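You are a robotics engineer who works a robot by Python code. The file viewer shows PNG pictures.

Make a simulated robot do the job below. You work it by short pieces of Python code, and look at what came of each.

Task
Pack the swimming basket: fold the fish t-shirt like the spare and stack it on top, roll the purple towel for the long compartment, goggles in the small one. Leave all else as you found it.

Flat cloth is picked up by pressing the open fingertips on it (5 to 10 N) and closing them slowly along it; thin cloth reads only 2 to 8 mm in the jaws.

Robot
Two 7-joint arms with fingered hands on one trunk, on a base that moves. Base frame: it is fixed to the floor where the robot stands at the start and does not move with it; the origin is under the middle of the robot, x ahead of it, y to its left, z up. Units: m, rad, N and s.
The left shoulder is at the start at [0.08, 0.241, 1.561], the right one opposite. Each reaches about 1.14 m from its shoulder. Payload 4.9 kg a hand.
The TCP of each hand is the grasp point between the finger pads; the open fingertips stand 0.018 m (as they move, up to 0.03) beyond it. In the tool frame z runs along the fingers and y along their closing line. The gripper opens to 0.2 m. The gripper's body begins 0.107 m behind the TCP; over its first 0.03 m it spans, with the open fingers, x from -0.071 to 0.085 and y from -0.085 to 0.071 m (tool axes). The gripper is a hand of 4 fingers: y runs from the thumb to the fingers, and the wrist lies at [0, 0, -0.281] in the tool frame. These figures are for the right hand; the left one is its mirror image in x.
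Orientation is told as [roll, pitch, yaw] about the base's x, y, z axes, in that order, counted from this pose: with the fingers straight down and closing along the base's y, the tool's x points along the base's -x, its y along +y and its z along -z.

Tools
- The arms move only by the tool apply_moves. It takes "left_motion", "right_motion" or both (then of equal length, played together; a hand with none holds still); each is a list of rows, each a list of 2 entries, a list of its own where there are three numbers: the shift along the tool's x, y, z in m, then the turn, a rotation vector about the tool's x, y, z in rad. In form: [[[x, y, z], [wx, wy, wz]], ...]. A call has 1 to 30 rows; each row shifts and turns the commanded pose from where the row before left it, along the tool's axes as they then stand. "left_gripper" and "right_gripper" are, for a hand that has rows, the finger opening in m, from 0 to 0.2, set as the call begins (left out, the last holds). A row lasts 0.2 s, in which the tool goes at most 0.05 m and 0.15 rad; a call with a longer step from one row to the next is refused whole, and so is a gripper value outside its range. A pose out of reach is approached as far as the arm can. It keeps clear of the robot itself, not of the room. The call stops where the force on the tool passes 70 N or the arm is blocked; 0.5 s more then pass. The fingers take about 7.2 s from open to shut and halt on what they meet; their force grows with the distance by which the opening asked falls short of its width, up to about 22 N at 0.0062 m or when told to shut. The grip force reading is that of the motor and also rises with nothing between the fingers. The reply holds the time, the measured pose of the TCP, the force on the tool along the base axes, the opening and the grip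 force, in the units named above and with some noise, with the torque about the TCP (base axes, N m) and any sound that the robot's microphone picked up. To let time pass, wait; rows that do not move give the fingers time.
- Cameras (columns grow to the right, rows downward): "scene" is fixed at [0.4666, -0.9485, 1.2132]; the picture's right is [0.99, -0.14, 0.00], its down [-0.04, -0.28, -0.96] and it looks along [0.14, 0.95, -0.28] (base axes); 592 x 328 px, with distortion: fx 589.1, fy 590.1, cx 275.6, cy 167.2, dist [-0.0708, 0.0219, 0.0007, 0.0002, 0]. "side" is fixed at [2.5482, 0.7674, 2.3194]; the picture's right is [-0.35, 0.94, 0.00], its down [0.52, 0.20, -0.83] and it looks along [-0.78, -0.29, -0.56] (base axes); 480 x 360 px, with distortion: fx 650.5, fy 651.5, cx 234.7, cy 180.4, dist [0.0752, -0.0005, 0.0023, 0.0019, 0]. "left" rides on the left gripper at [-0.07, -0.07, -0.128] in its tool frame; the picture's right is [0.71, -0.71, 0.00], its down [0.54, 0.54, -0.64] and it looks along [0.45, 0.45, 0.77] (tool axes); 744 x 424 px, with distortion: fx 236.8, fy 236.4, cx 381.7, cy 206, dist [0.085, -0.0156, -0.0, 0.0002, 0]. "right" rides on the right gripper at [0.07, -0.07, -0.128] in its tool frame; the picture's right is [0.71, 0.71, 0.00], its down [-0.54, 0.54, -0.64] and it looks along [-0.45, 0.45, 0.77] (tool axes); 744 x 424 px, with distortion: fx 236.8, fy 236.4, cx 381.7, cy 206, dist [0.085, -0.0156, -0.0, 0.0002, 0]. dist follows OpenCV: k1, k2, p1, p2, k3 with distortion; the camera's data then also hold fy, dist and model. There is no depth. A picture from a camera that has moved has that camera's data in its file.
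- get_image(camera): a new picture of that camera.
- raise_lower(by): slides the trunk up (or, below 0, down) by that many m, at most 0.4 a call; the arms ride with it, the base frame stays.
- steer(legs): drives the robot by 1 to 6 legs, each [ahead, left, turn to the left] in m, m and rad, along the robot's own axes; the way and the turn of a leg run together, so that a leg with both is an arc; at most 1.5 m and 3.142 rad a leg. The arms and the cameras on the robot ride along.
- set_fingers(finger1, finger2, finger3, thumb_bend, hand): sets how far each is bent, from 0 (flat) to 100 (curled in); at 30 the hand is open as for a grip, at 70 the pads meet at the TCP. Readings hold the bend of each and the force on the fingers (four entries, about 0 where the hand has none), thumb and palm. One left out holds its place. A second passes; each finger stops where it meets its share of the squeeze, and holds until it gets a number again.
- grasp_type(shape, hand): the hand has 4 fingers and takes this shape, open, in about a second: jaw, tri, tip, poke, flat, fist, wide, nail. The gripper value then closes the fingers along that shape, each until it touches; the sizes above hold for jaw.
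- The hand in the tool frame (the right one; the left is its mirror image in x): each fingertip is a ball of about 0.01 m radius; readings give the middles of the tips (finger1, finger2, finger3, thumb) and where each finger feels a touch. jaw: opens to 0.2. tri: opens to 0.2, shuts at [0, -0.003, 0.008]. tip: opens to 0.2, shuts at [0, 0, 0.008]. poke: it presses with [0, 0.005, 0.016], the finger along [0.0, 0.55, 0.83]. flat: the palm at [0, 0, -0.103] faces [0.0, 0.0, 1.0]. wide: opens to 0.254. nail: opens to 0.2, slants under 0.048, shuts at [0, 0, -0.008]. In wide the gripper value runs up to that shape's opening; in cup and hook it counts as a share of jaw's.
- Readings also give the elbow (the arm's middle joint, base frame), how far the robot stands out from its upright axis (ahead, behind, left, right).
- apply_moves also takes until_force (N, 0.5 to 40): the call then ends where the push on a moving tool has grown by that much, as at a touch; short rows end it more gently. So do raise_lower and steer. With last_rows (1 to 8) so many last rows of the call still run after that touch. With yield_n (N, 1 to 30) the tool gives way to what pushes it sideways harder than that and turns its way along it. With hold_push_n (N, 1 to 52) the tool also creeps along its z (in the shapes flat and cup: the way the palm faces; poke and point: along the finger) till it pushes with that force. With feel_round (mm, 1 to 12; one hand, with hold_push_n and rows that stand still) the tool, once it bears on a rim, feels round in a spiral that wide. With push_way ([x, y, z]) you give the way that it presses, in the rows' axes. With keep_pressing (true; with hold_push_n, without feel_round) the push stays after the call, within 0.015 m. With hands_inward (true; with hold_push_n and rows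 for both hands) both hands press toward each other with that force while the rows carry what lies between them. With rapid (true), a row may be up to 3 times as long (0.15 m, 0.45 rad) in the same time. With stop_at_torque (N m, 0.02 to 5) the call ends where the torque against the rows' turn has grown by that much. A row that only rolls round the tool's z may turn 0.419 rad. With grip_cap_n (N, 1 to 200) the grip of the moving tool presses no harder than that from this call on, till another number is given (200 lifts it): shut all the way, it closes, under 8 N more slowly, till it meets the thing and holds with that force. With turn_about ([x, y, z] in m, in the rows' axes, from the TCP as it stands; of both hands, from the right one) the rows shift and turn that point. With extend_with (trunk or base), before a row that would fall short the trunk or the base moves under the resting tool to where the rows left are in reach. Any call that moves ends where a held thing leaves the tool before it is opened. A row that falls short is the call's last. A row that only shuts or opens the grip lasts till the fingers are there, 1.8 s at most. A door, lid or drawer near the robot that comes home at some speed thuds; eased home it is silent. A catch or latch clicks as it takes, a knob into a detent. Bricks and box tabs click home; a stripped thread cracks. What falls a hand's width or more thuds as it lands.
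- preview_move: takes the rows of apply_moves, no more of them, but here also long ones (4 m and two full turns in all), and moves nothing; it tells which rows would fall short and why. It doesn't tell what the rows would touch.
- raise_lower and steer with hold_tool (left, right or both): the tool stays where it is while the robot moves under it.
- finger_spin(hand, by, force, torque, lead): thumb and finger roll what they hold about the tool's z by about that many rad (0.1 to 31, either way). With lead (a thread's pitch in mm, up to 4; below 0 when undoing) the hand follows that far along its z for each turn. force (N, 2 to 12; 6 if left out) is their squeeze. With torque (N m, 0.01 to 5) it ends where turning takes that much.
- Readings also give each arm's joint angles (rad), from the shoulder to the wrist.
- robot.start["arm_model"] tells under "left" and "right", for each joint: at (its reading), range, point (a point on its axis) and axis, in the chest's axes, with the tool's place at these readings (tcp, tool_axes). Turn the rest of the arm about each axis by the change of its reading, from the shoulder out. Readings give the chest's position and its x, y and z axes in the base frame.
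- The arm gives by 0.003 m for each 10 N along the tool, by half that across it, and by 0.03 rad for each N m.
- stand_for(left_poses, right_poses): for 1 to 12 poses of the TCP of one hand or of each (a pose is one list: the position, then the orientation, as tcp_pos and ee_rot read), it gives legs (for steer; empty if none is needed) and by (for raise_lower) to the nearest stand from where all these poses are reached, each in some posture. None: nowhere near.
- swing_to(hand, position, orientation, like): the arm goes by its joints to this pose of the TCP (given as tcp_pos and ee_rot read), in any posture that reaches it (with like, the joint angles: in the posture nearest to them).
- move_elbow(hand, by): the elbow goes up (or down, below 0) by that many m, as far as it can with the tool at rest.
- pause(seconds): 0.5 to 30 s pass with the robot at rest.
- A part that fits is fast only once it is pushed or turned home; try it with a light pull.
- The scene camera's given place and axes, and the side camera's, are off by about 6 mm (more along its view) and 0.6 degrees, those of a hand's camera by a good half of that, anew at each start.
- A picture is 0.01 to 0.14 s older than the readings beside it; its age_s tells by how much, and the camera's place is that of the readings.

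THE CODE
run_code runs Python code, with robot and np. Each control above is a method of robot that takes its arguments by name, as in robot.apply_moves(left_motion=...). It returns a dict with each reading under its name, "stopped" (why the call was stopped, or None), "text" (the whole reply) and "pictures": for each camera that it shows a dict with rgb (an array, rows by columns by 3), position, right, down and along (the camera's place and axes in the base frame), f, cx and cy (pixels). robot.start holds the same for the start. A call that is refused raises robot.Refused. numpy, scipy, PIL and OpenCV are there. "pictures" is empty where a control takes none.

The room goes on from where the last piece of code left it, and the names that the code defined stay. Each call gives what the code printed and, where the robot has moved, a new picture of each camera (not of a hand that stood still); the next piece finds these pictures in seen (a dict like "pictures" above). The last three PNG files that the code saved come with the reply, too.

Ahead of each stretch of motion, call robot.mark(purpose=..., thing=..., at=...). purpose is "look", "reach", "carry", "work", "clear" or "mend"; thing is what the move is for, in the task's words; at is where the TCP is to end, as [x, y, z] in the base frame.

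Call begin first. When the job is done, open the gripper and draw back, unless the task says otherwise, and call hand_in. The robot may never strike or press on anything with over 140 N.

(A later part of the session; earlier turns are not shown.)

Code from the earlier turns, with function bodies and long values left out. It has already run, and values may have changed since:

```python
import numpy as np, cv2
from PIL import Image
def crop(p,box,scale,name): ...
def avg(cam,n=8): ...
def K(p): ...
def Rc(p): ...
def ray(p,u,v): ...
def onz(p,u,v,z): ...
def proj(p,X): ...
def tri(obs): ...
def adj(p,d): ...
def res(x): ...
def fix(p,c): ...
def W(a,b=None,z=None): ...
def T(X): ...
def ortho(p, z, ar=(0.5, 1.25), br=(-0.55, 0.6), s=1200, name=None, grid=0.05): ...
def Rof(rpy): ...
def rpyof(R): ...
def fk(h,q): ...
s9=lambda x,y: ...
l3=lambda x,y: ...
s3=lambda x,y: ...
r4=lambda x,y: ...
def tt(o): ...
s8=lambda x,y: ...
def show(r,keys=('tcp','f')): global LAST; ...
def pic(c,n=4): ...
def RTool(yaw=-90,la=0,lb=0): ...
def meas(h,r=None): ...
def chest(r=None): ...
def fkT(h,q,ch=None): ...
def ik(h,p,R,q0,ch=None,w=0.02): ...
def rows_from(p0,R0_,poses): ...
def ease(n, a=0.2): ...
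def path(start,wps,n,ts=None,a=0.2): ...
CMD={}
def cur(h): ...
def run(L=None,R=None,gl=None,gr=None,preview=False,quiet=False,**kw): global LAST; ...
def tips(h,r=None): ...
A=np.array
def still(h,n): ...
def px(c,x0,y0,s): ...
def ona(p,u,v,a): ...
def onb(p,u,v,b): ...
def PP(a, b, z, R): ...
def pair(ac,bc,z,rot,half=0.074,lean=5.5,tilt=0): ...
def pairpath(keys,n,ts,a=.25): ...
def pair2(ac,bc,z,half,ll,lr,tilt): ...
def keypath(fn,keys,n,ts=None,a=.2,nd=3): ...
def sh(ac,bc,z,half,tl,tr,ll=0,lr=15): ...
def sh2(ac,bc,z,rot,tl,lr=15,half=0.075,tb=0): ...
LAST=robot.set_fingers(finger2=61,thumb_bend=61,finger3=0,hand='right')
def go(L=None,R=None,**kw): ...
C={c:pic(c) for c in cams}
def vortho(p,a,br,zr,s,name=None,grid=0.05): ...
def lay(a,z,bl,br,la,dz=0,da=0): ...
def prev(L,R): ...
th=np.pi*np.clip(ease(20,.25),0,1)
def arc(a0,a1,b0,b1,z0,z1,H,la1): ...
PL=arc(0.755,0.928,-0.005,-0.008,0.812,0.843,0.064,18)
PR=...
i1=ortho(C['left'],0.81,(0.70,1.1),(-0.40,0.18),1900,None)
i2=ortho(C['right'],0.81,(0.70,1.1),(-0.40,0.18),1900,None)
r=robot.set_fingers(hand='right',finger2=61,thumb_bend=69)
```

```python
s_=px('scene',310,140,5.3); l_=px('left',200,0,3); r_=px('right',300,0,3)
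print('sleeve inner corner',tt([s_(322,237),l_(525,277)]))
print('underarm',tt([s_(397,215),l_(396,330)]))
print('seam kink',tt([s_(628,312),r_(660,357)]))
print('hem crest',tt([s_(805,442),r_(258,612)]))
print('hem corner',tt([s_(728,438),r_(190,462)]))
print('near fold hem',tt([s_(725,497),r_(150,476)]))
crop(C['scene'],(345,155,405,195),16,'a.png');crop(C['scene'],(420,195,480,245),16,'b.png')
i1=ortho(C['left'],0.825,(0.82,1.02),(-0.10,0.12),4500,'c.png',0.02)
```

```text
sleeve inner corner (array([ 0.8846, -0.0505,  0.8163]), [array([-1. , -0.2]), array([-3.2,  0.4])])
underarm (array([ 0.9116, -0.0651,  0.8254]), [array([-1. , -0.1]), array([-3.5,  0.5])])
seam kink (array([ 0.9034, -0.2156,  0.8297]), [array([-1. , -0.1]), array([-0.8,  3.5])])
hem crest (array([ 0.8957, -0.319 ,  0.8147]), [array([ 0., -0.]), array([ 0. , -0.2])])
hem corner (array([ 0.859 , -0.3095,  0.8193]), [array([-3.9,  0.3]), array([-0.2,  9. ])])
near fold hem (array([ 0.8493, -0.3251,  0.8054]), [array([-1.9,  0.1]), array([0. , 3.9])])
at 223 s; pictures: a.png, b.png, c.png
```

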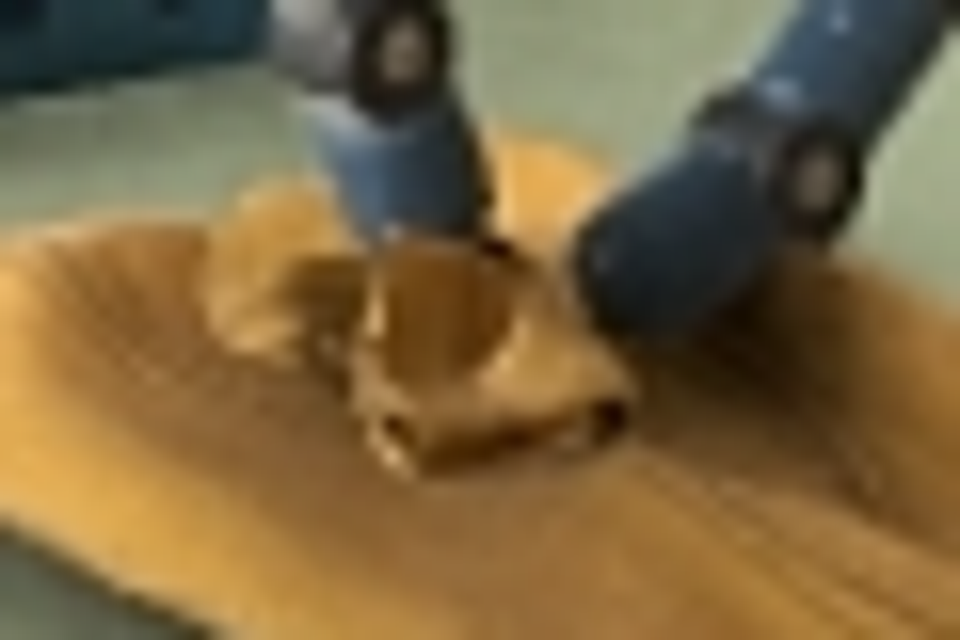

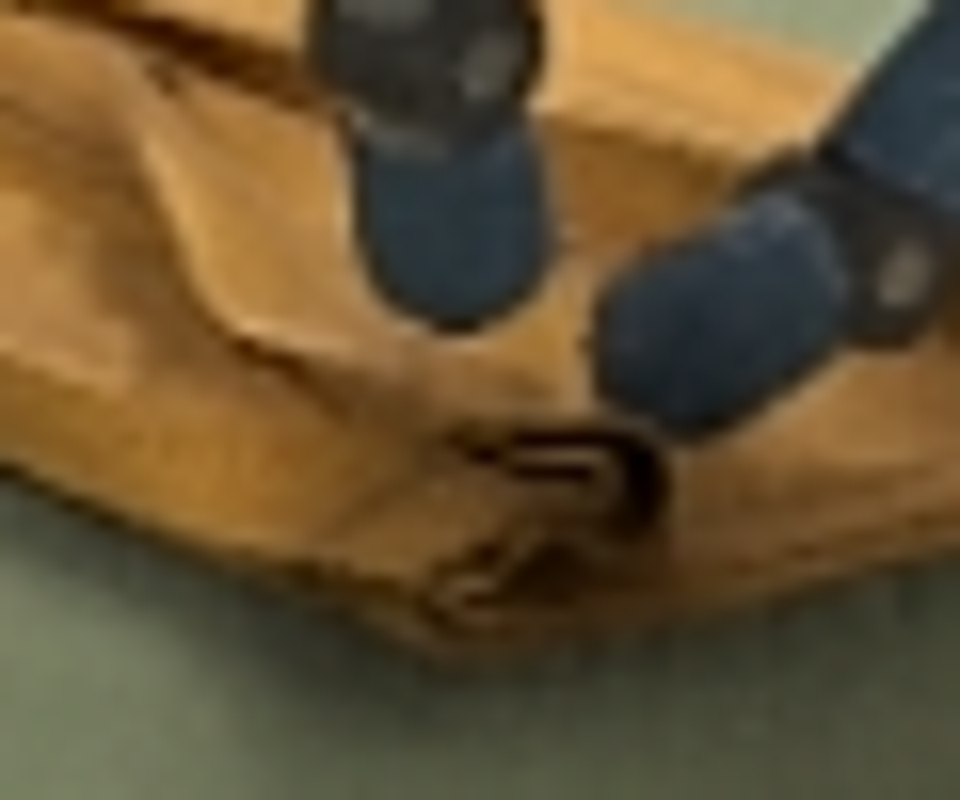

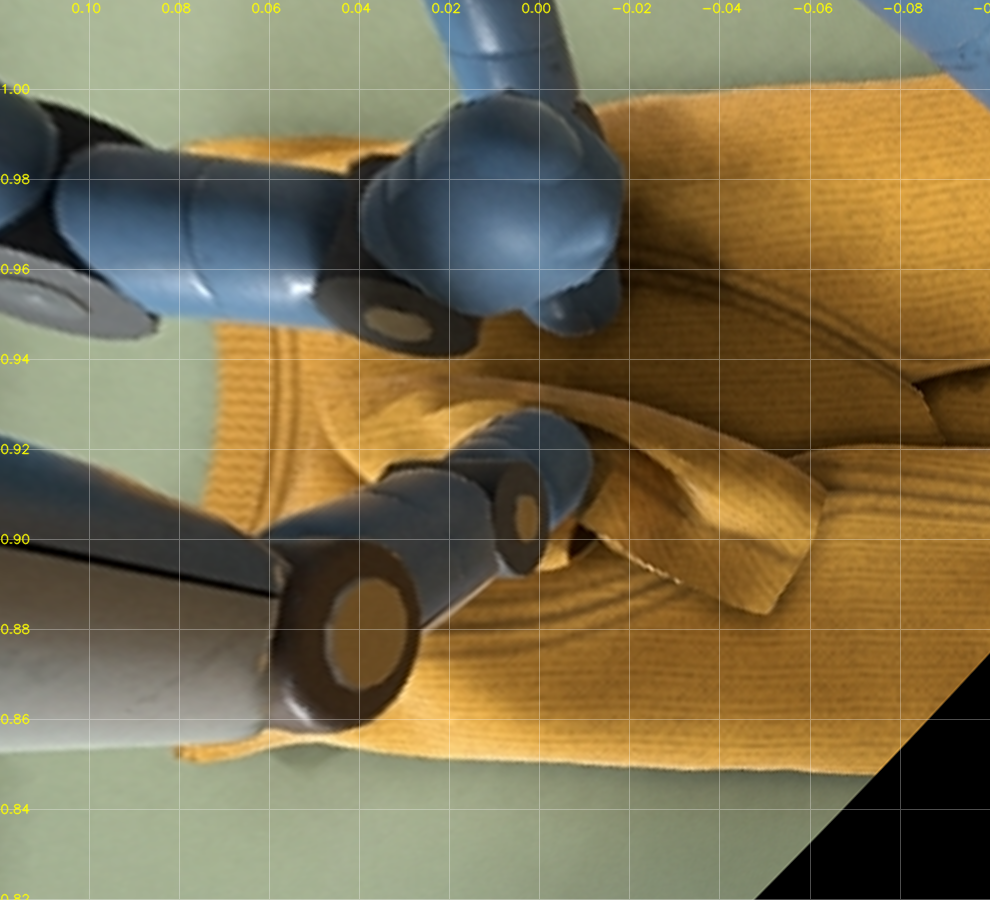

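```python
def TP(a,b,z,R,off): return (A([a,b,z])-R@A(off),R)
oL=A(LAST['left_fingertips'][3]);oR=A(LAST['right_fingertips'][3]);print(oL,oR)
robot.mark(purpose='work',thing='fish t-shirt (smooth the flap)',at=list(W(0.985,-0.006,0.87)))
Ra=RTool(-90,-16);Rb=RTool(-90,-22)
PL=path(cur('left'),[TP(0.905,-0.007,0.862,RTool(-90,5),oL),TP(0.872,-0.006,0.852,RTool(-90,-12),oL),TP(0.872,-0.006,0.832,Ra,oL),TP(0.93,-0.006,0.831,Ra,oL),TP(0.975,-0.006,0.829,Ra,oL),TP(0.985,-0.006,0.875,Ra,oL)],22,ts=[0.6,1.2,1.7,2.7,3.4,4.1],a=.1)
PR=path(cur('right'),[TP(0.868,-0.30,0.852,RTool(-90,6),oR),TP(0.860,-0.297,0.845,RTool(-90,-15),oR),TP(0.864,-0.297,0.826,Rb,oR),TP(0.90,-0.297,0.824,Rb,oR),TP(0.932,-0.297,0.822,Rb,oR),TP(0.938,-0.297,0.87,Rb,oR)],22,ts=[0.6,1.2,1.7,2.7,3.4,4.1],a=.1)
run(PL,PR,preview=True)
r=go(PL,PR)
for c in ['scene','side','left','right']: C[c]=pic(c,3)
crop(C['scene'],(310,140,530,250),5.3,'a.png')
i1=ortho(C['left'],0.812,(0.78,1.08),(-0.40,0.18),1900,None);i2=ortho(C['right'],0.812,(0.78,1.08),(-0.40,0.18),1900,None)
Image.fromarray(np.vstack([i1,i2])).save('c.png')
```

```text
[-0.0007 -0.0085  0.0048] [ 0.0004 -0.0092  0.0061]
left_motion 22 max step 0.017 0.102
right_motion 22 max step 0.017 0.126
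every row is in reach
left fingertips at the last pose, as now bent (base frame): [[0.981, 0.184, 0.888], [0.969, 0.329, 0.878], [0.931, 0.288, 0.933], [0.931, 0.315, 0.871]]
right fingertips at the last pose, as now bent (base frame): [[0.978, -0.005, 0.932], [1.019, 0.036, 0.883], [1.032, -0.107, 0.889], [0.984, 0.024, 0.871]]
t 227.6 stopped None
left T [ 0.9897 -0.005   0.8774] rpyT [ 16.    0.  -89.8] F [ 0.5 -1.2 -3.1] w 0.1265 gf 0.1 ff [0.0, 0.1, 0.1, 0.0, 0.0, 0.0]
right T [ 0.9452 -0.2977  0.8793] rpyT [ 22.1  -0.2 -90.1] F [-0.9  0.8 -2.5] w 0.0532 gf 0.1 ff [0.1, 0.1, 0.0, 0.0, 0.1, 0.0]
["left joints allow a turn about the tool's z of: [4.363, -2.618]", "right joints allow a turn about the tool's z of: [2.618, -4.887]"]
at 228 s; pictures: scene, right, left, side, a.png, c.png
```

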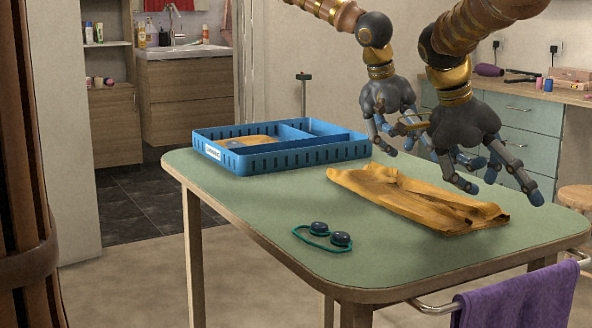

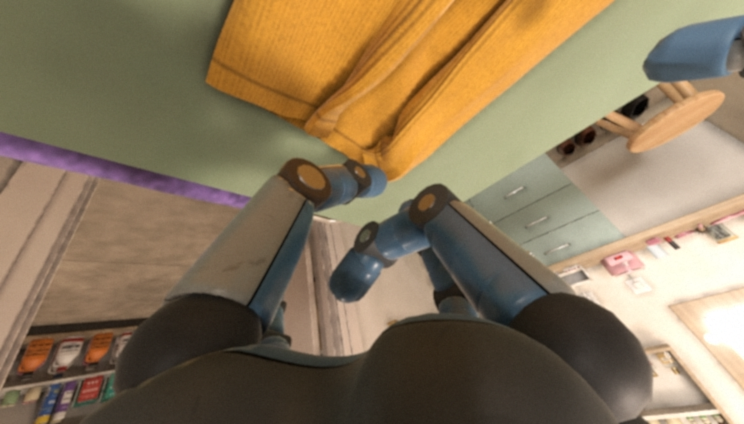

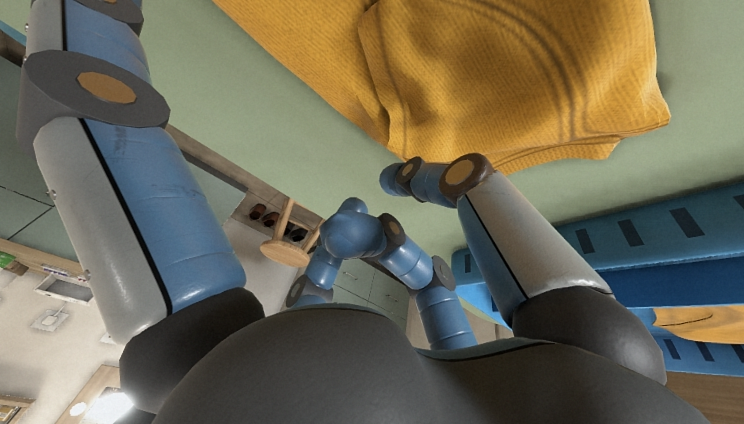

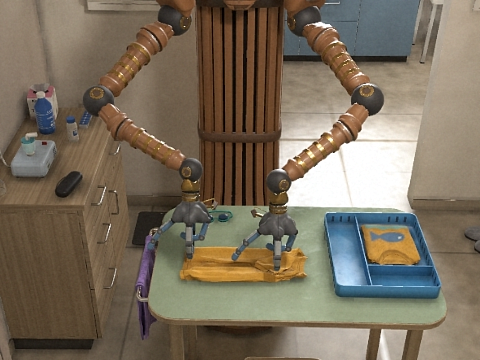

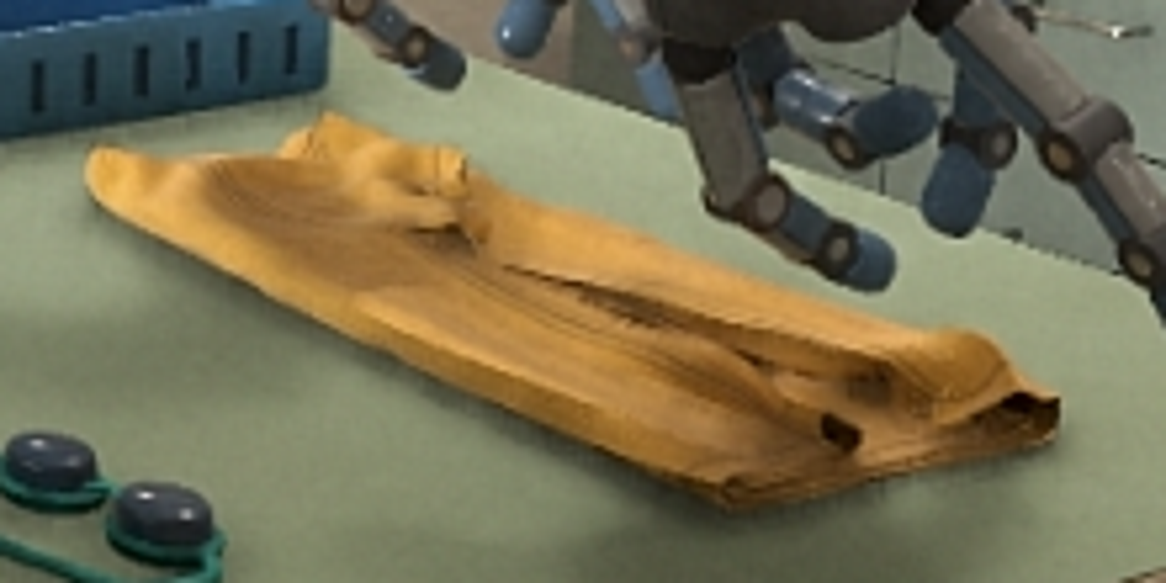

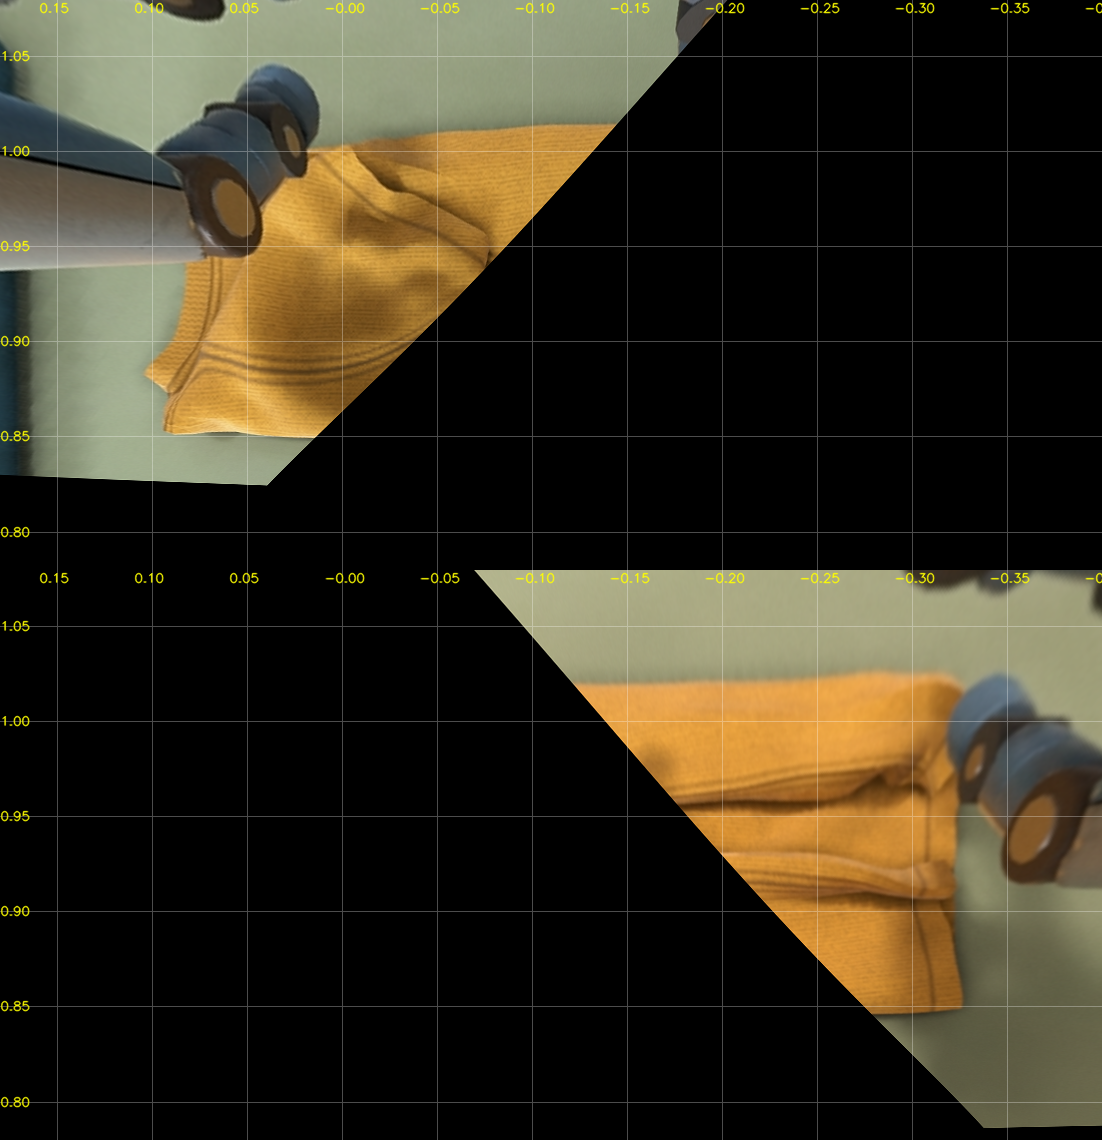

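```python
PL=path(cur('left'),[PP(0.96,0.10,0.95,RTool(-130,-8)),PP(0.90,0.29,0.99,RTool(-205,0))],17)
PR=path(cur('right'),[PP(0.935,-0.22,0.915,RTool(-68,-14)),PP(0.915,0.0,0.92,RTool(-12,-2,2)),PP(0.914,0.036,0.885,RTool(0,0,3))],17)
run(PL,PR,preview=True)
PR2=[PP(0.914,0.036,0.812,RTool(0,0,3))]+[PP(0.914+0.02*t/np.pi,-0.09+0.126*np.cos(t),0.815+0.03*t/np.pi+0.11*np.sin(t),RTool(0,0,3-30*t/np.pi)) for t in np.linspace(0,np.pi,8)]
prev(PL+[PL[-1]]*9,PR+PR2)
print(T(A(list(LAST['robot x, y, heading'][:2])+[0])),LAST['trunk travel left (down, up)'])
```

```text
left_motion 17 max step 0.029 0.149
right_motion 17 max step 0.028 0.119
every row is in reach
left fingertips at the last pose, as now bent (base frame): [[0.614, 0.581, 1.004], [0.751, 0.535, 0.985], [0.728, 0.57, 1.051], [0.755, 0.576, 0.989]]
right fingertips at the last pose, as now bent (base frame): [[0.875, 0.343, 0.95], [0.843, 0.362, 0.883], [0.984, 0.378, 0.903], [0.856, 0.323, 0.887]]
left_motion 26 max step 0.029 0.149
right_motion 26 max step 0.073 0.119
every row is in reach
left fingertips at the last pose, as now bent (base frame): [[0.614, 0.581, 1.004], [0.751, 0.535, 0.985], [0.728, 0.57, 1.051], [0.755, 0.576, 0.989]]
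right fingertips at the last pose, as now bent (base frame): [[0.987, 0.08, 0.903], [0.945, 0.127, 0.86], [1.088, 0.137, 0.862], [0.957, 0.091, 0.843]]
[ 0.22   -0.1434  0.    ] [-0.485, 0.355]
at 228 s; pictures: scene, side
```

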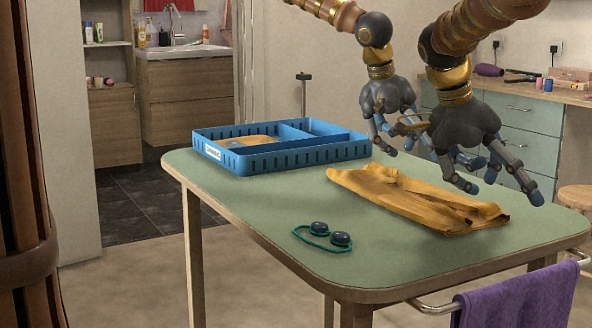

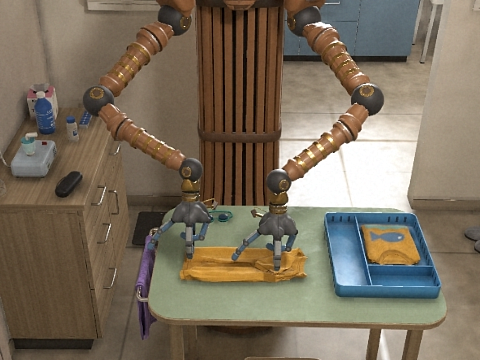

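```python
robot.mark(purpose='reach',thing='fish t-shirt (collar end)',at=list(W(0.914,0.036,0.893)))
r=robot.set_fingers(hand='right',finger1=0,finger3=100,finger2=60,thumb_bend=60);print(r['right_bend'])
r=go(PL,PR);print(r['right_bend'],r['left_bend'])
for c in ['scene','side','left','right']: C[c]=pic(c,3)
crop(C['scene'],(310,140,530,250),5.3,'a.png')
i1=ortho(C['right'],0.812,(0.78,1.08),(-0.20,0.18),2800,'c.png',0.02)
ortho(C['side'],0.812,(0.78,1.08),(-0.40,0.18),1900,'b.png')
```

```text
[83.0, 60.0, 35.0, 60.0]
t 233.6 stopped None
left T [0.898  0.2905 0.9943] rpyT [  0.2  -0.4 155.1] F [ 0.6 -1.  -0.5] w 0.1265 gf 0.0 ff [0.0, 0.1, 0.1, 0.1, 0.1, 0.0]
right T [0.9145 0.0359 0.8931] rpyT [-3.1  0.  -0.3] F [ 0.3 -0.2  0.9] w 0.13 gf 0.0 ff [0.1, 0.0, 0.0, 0.0, 0.0, 0.0]
["left joints allow a turn about the tool's z of: [1.571, -4.363]", "right joints allow a turn about the tool's z of: [3.491, -2.443]"]
[6.0, 60.0, 100.0, 60.0] [0.0, 61.0, 100.0, 69.0]
at 234 s; pictures: scene, right, left, side, a.png, c.png, b.png
```

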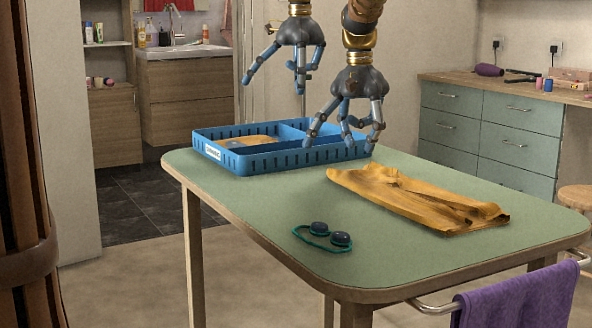

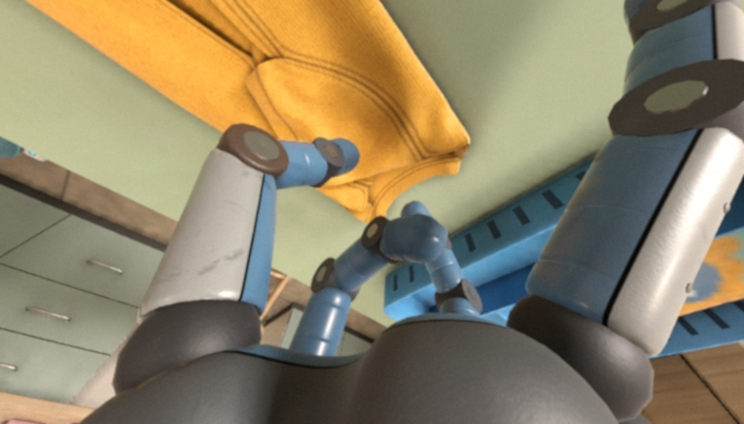

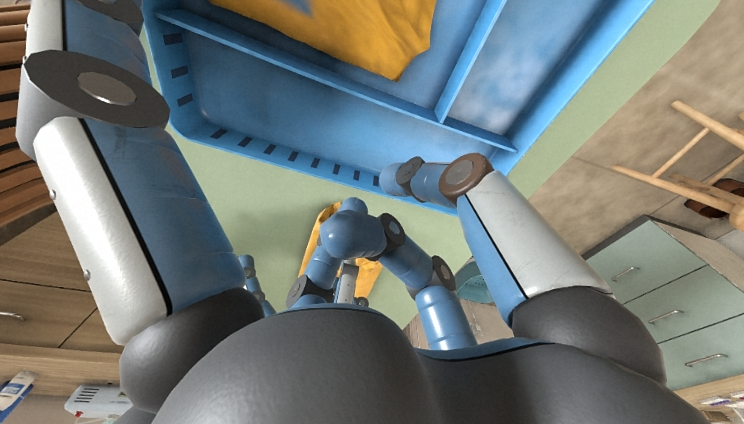

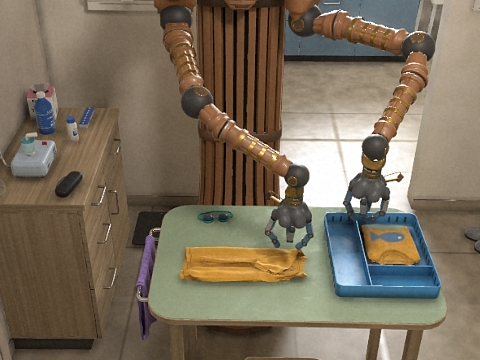

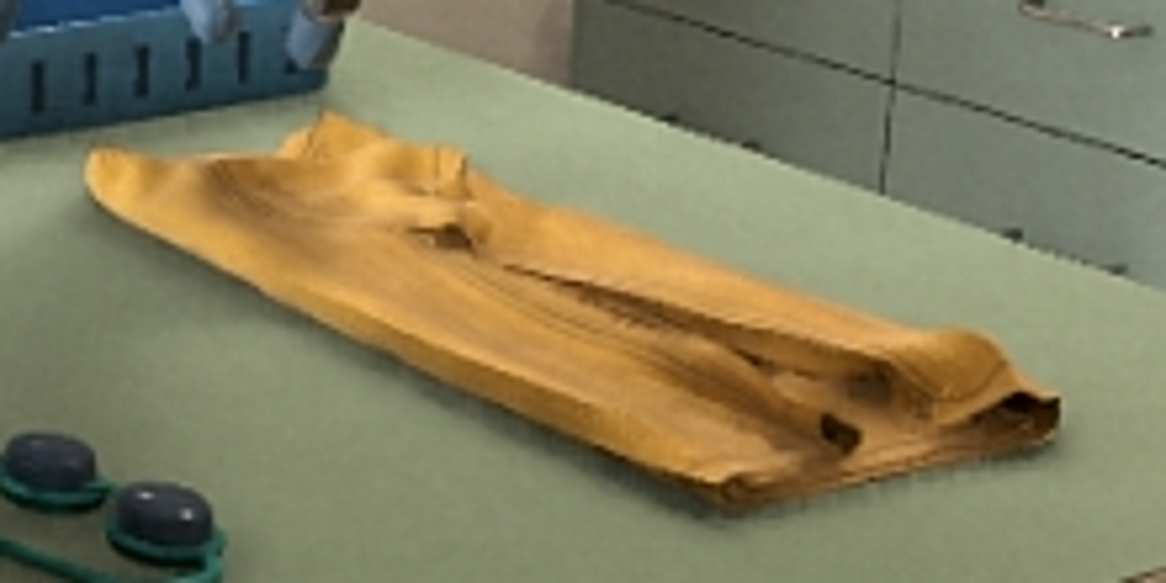

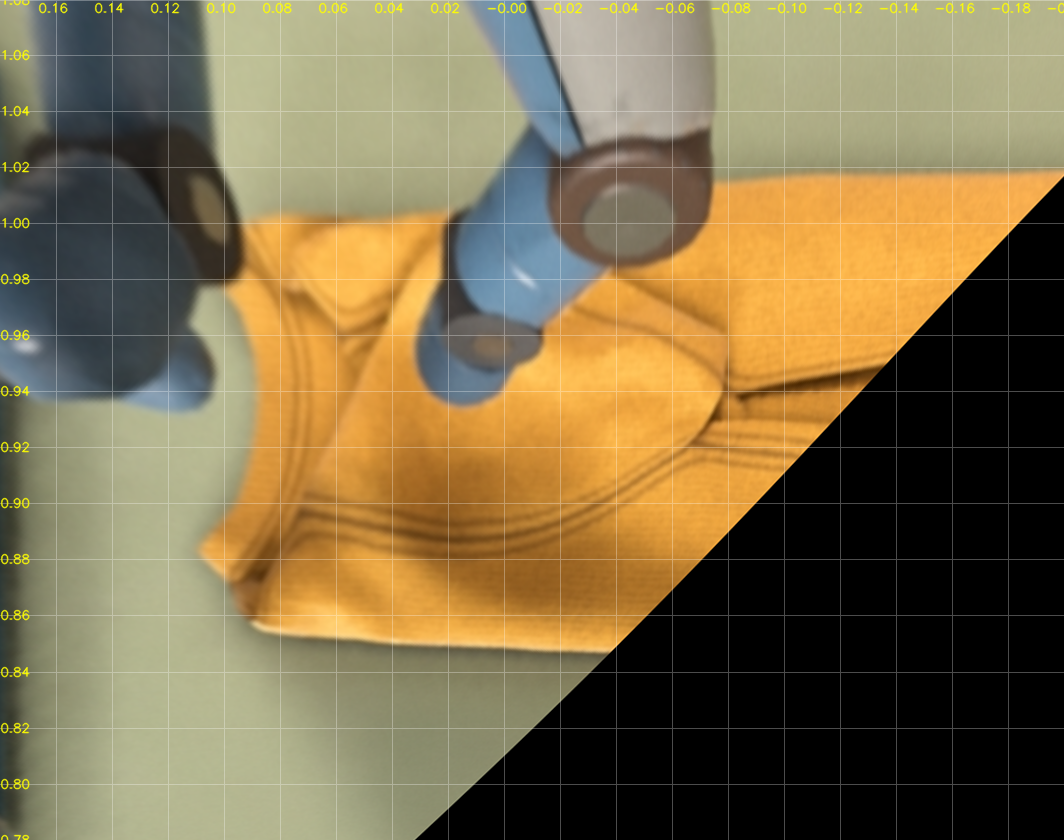

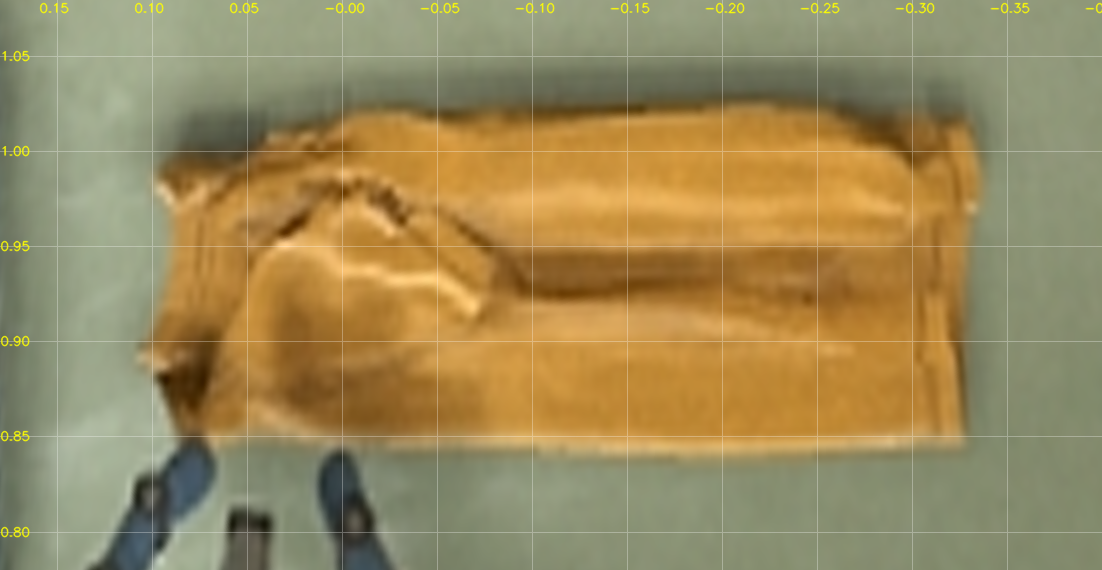

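```python
t0=T(LAST['right_wrist_torque']);print('torque0',t0)
Rq=RTool(0,0,3)
r=run(None,path(cur('right'),[PP(0.919,0.038,0.84,Rq),PP(0.919,0.038,0.8115,Rq)],8,ts=[1,2]))
print(tips('right')[[1,3]],T(r['right_wrist_torque'])-t0,r['right_bend'])
for c in ['scene','right']: C[c]=pic(c,2)
crop(C['scene'],(310,130,430,200),9,'a.png');crop(C['right'],(200,0,600,300),2.8,'b.png')
```

```text
torque0 [ 0.1643 -0.0143 -0.01  ]
t 235.4 stopped None
left T [0.8976 0.2905 0.9947] rpyT [  0.2  -0.3 155.1] F [ 0.1 -1.2  0.1] w 0.1265 gf 0.1 ff [0.0, 0.0, 0.0, 0.0, 0.0, 0.0]
right T [0.9203 0.0379 0.8216] rpyT [-3.3  0.  -0.3] F [ 0.4  1.2 10. ] w 0.13 gf 0.1 ff [0.0, 0.0, 0.0, 0.0, 0.0, 0.0]
["right joints allow a turn about the tool's z of: [3.491, -2.269]"]
[[0.9204 0.0713 0.8116]
 [0.92   0.0031 0.816 ]] [-0.3574  0.3134  0.03  ] [6.0, 60.0, 100.0, 60.0]
at 235 s; pictures: scene, right, side, a.png, b.png
```

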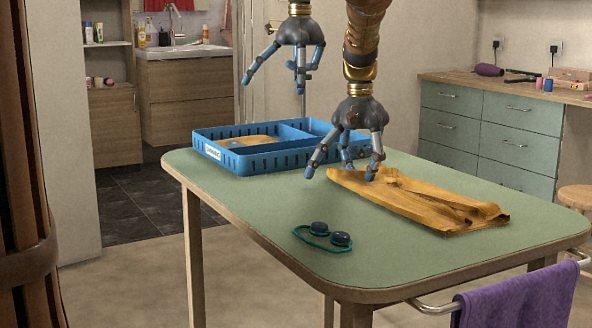

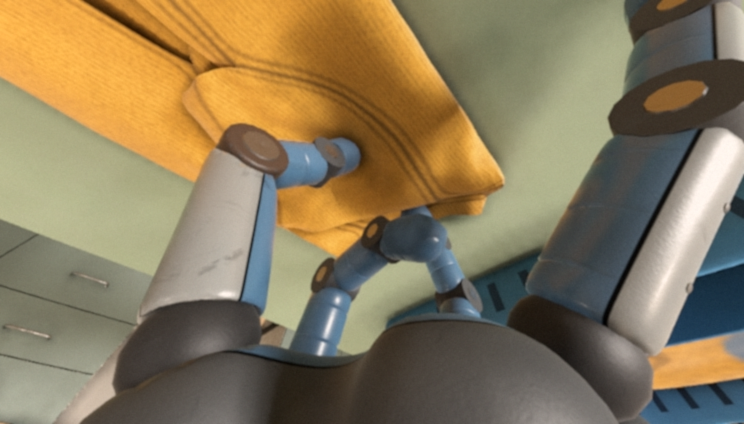

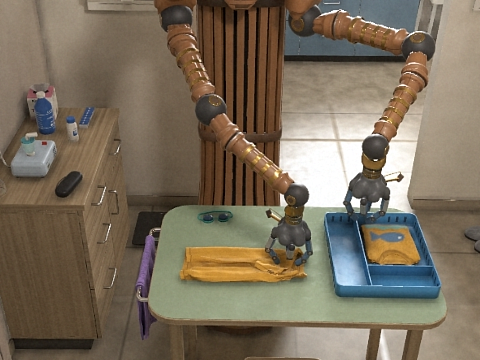

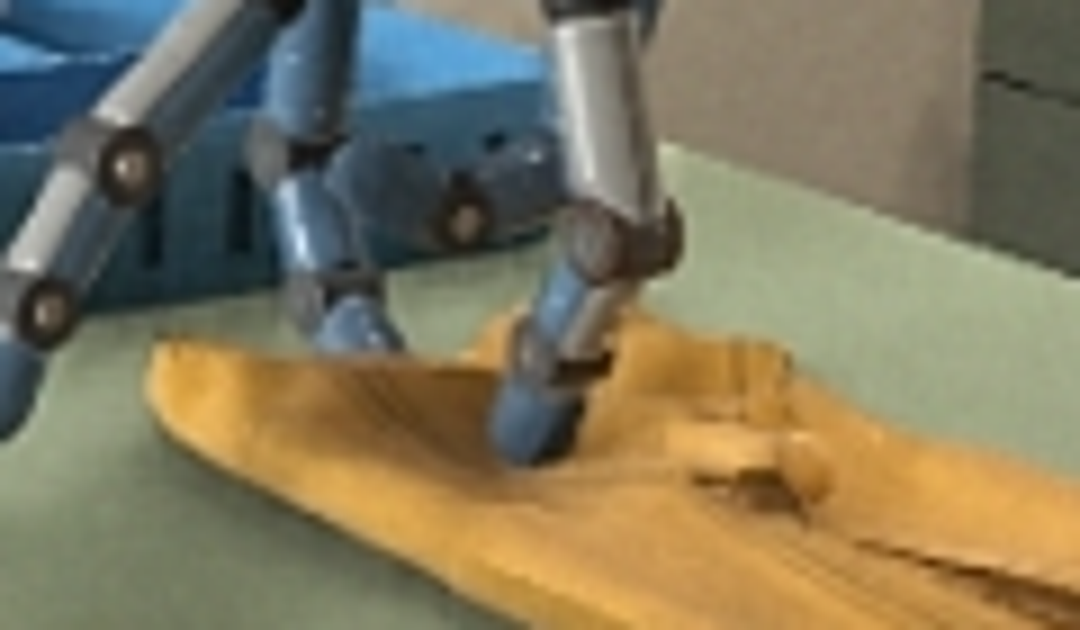

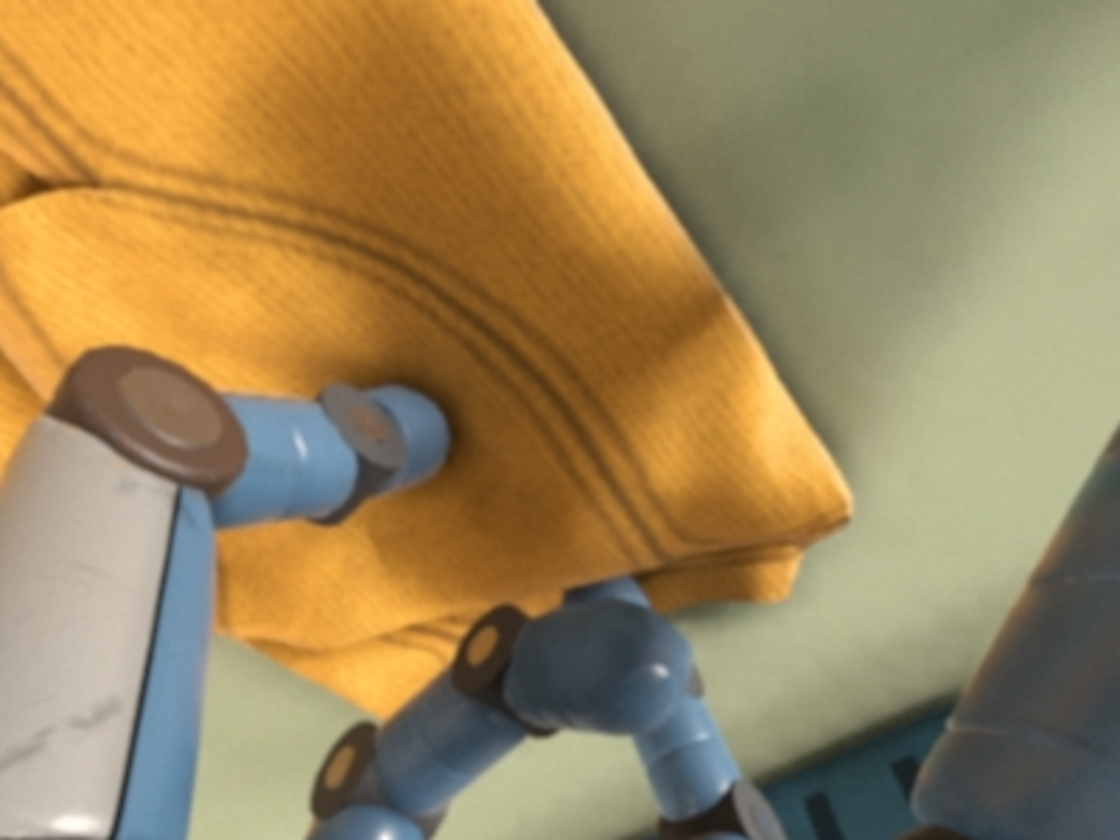

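```python
r=robot.set_fingers(hand='right',finger2=72,thumb_bend=72);show(r);print(r['right_bend'],tips('right')[[1,3]])
for c in ['scene','right','side']: C[c]=pic(c,3)
crop(C['scene'],(310,130,430,200),9,'a.png');crop(C['right'],(200,0,600,300),2.8,'b.png')
ortho(C['side'],0.812,(0.78,1.08),(-0.40,0.18),1900,'c.png')
```

```text
t 236.7 stopped None
left T [0.8977 0.291  0.9941] rpyT [  0.2  -0.3 155.1] F [ 0.1 -1.2  0.1] w 0.1265 gf 0.0 ff [0.0, 0.0, 0.0, 0.0, 0.0, 0.0]
right T [0.921  0.0388 0.8223] rpyT [-3.2 -0.1 -0.3] F [-1.1  1.7  9.6] w 0.1258 gf 0.1 ff [0.0, 0.0, 0.0, 0.0, 0.0, 0.0]
[6.0, 66.0, 100.0, 70.0] [[0.9217 0.0567 0.8125]
 [0.9211 0.0311 0.8164]]
at 237 s; pictures: scene, right, side, a.png, b.png, c.png
```

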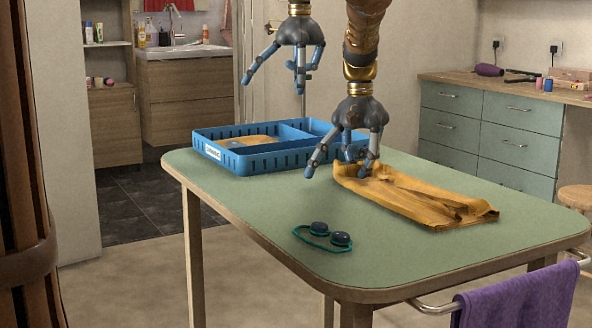

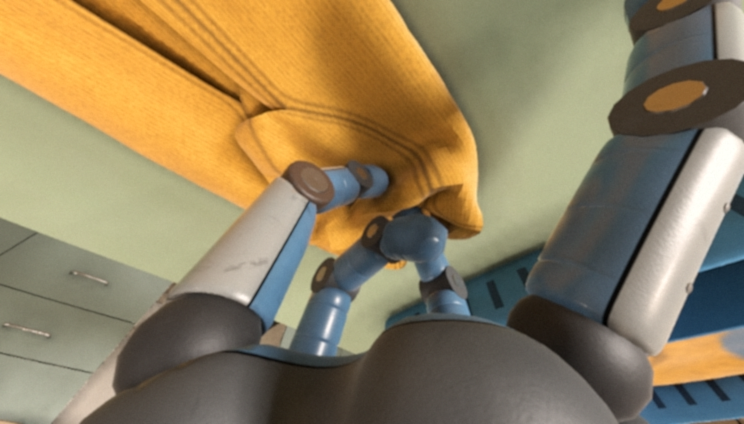

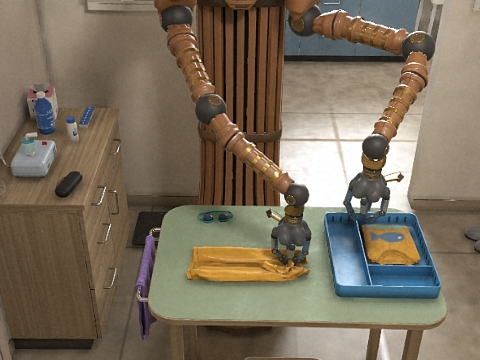

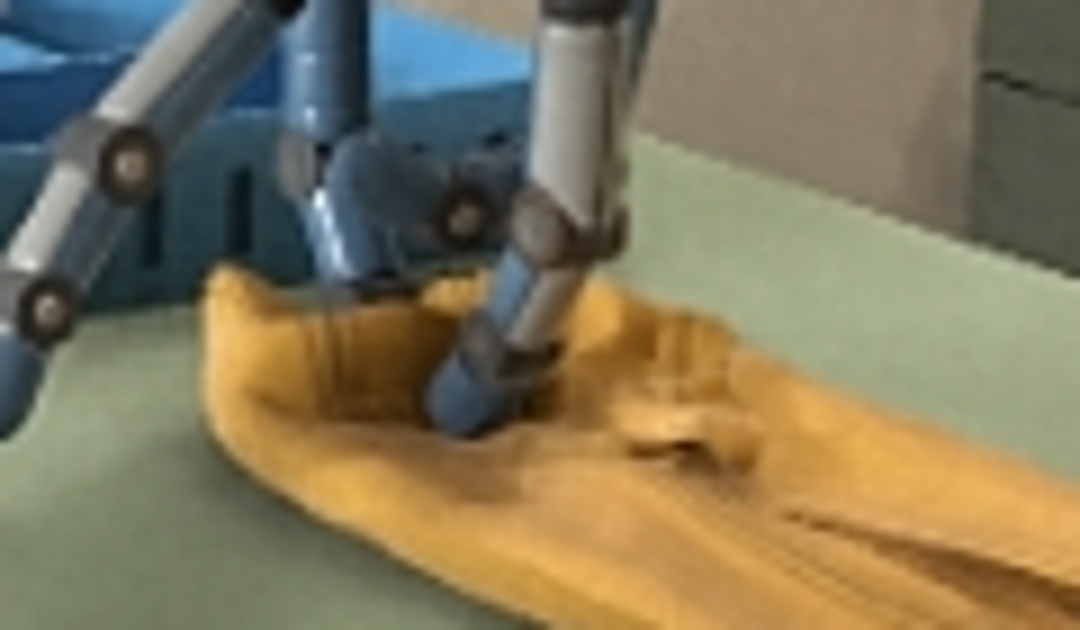

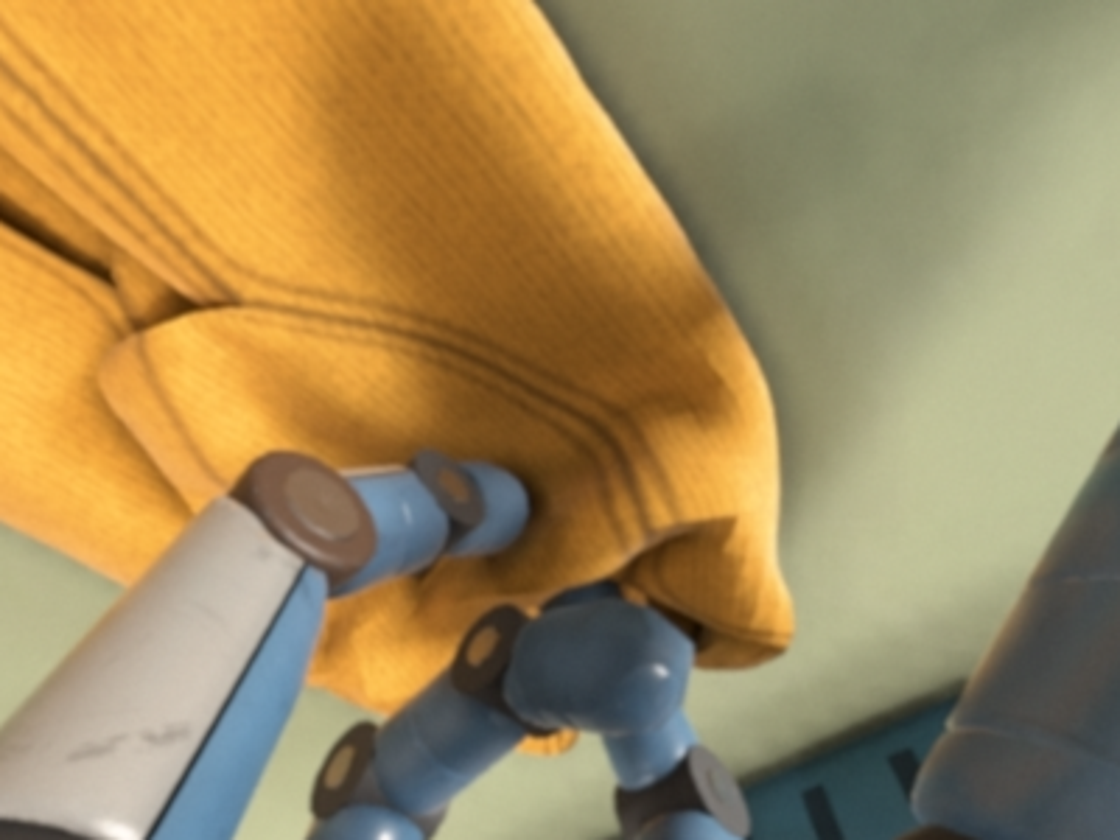

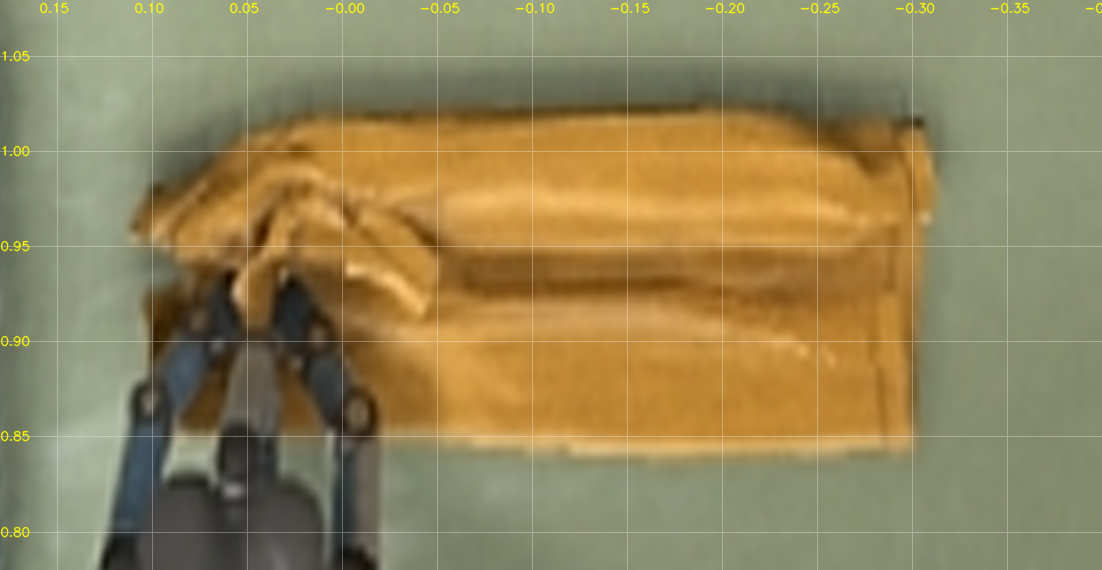

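```python
robot.mark(purpose='work',thing='fish t-shirt (half fold)',at=list(W(0.932,-0.225,0.852)))
CMD.pop('right',None)
def hf(t): return PP(0.921+0.011*t/np.pi,-0.092+0.131*np.cos(t),0.815+0.032*t/np.pi+0.112*np.sin(t),RTool(0,0,3-31*t/np.pi))
r=run(None,[hf(t) for t in 1.9*np.clip(ease(13,.3),0,1)]);print(r['right_bend'])
for c in ['scene','right','side']: C[c]=pic(c,3)
crop(C['scene'],(330,80,530,250),5.3,'a.png');crop(C['side'],(170,190,310,300),7,'b.png')
```

```text
t 240.0 stopped None
left T [0.898  0.2907 0.9942] rpyT [  0.2  -0.4 155.1] F [-0.  -1.4  0.3] w 0.1265 gf 0.0 ff [0.0, 0.0, 0.1, 0.0, 0.1, 0.0]
right T [ 0.9268 -0.1379  0.9448] rpyT [15.5  0.1  0.2] F [-0.8  1.3 -0.5] w 0.1258 gf 0.0 ff [0.1, 0.1, 0.0, 0.0, 0.0, 0.1]
["right joints allow a turn about the tool's z of: [3.665, -2.443]"]
[6.0, 67.0, 100.0, 70.0]
at 240 s; pictures: scene, right, side, a.png, b.png
```

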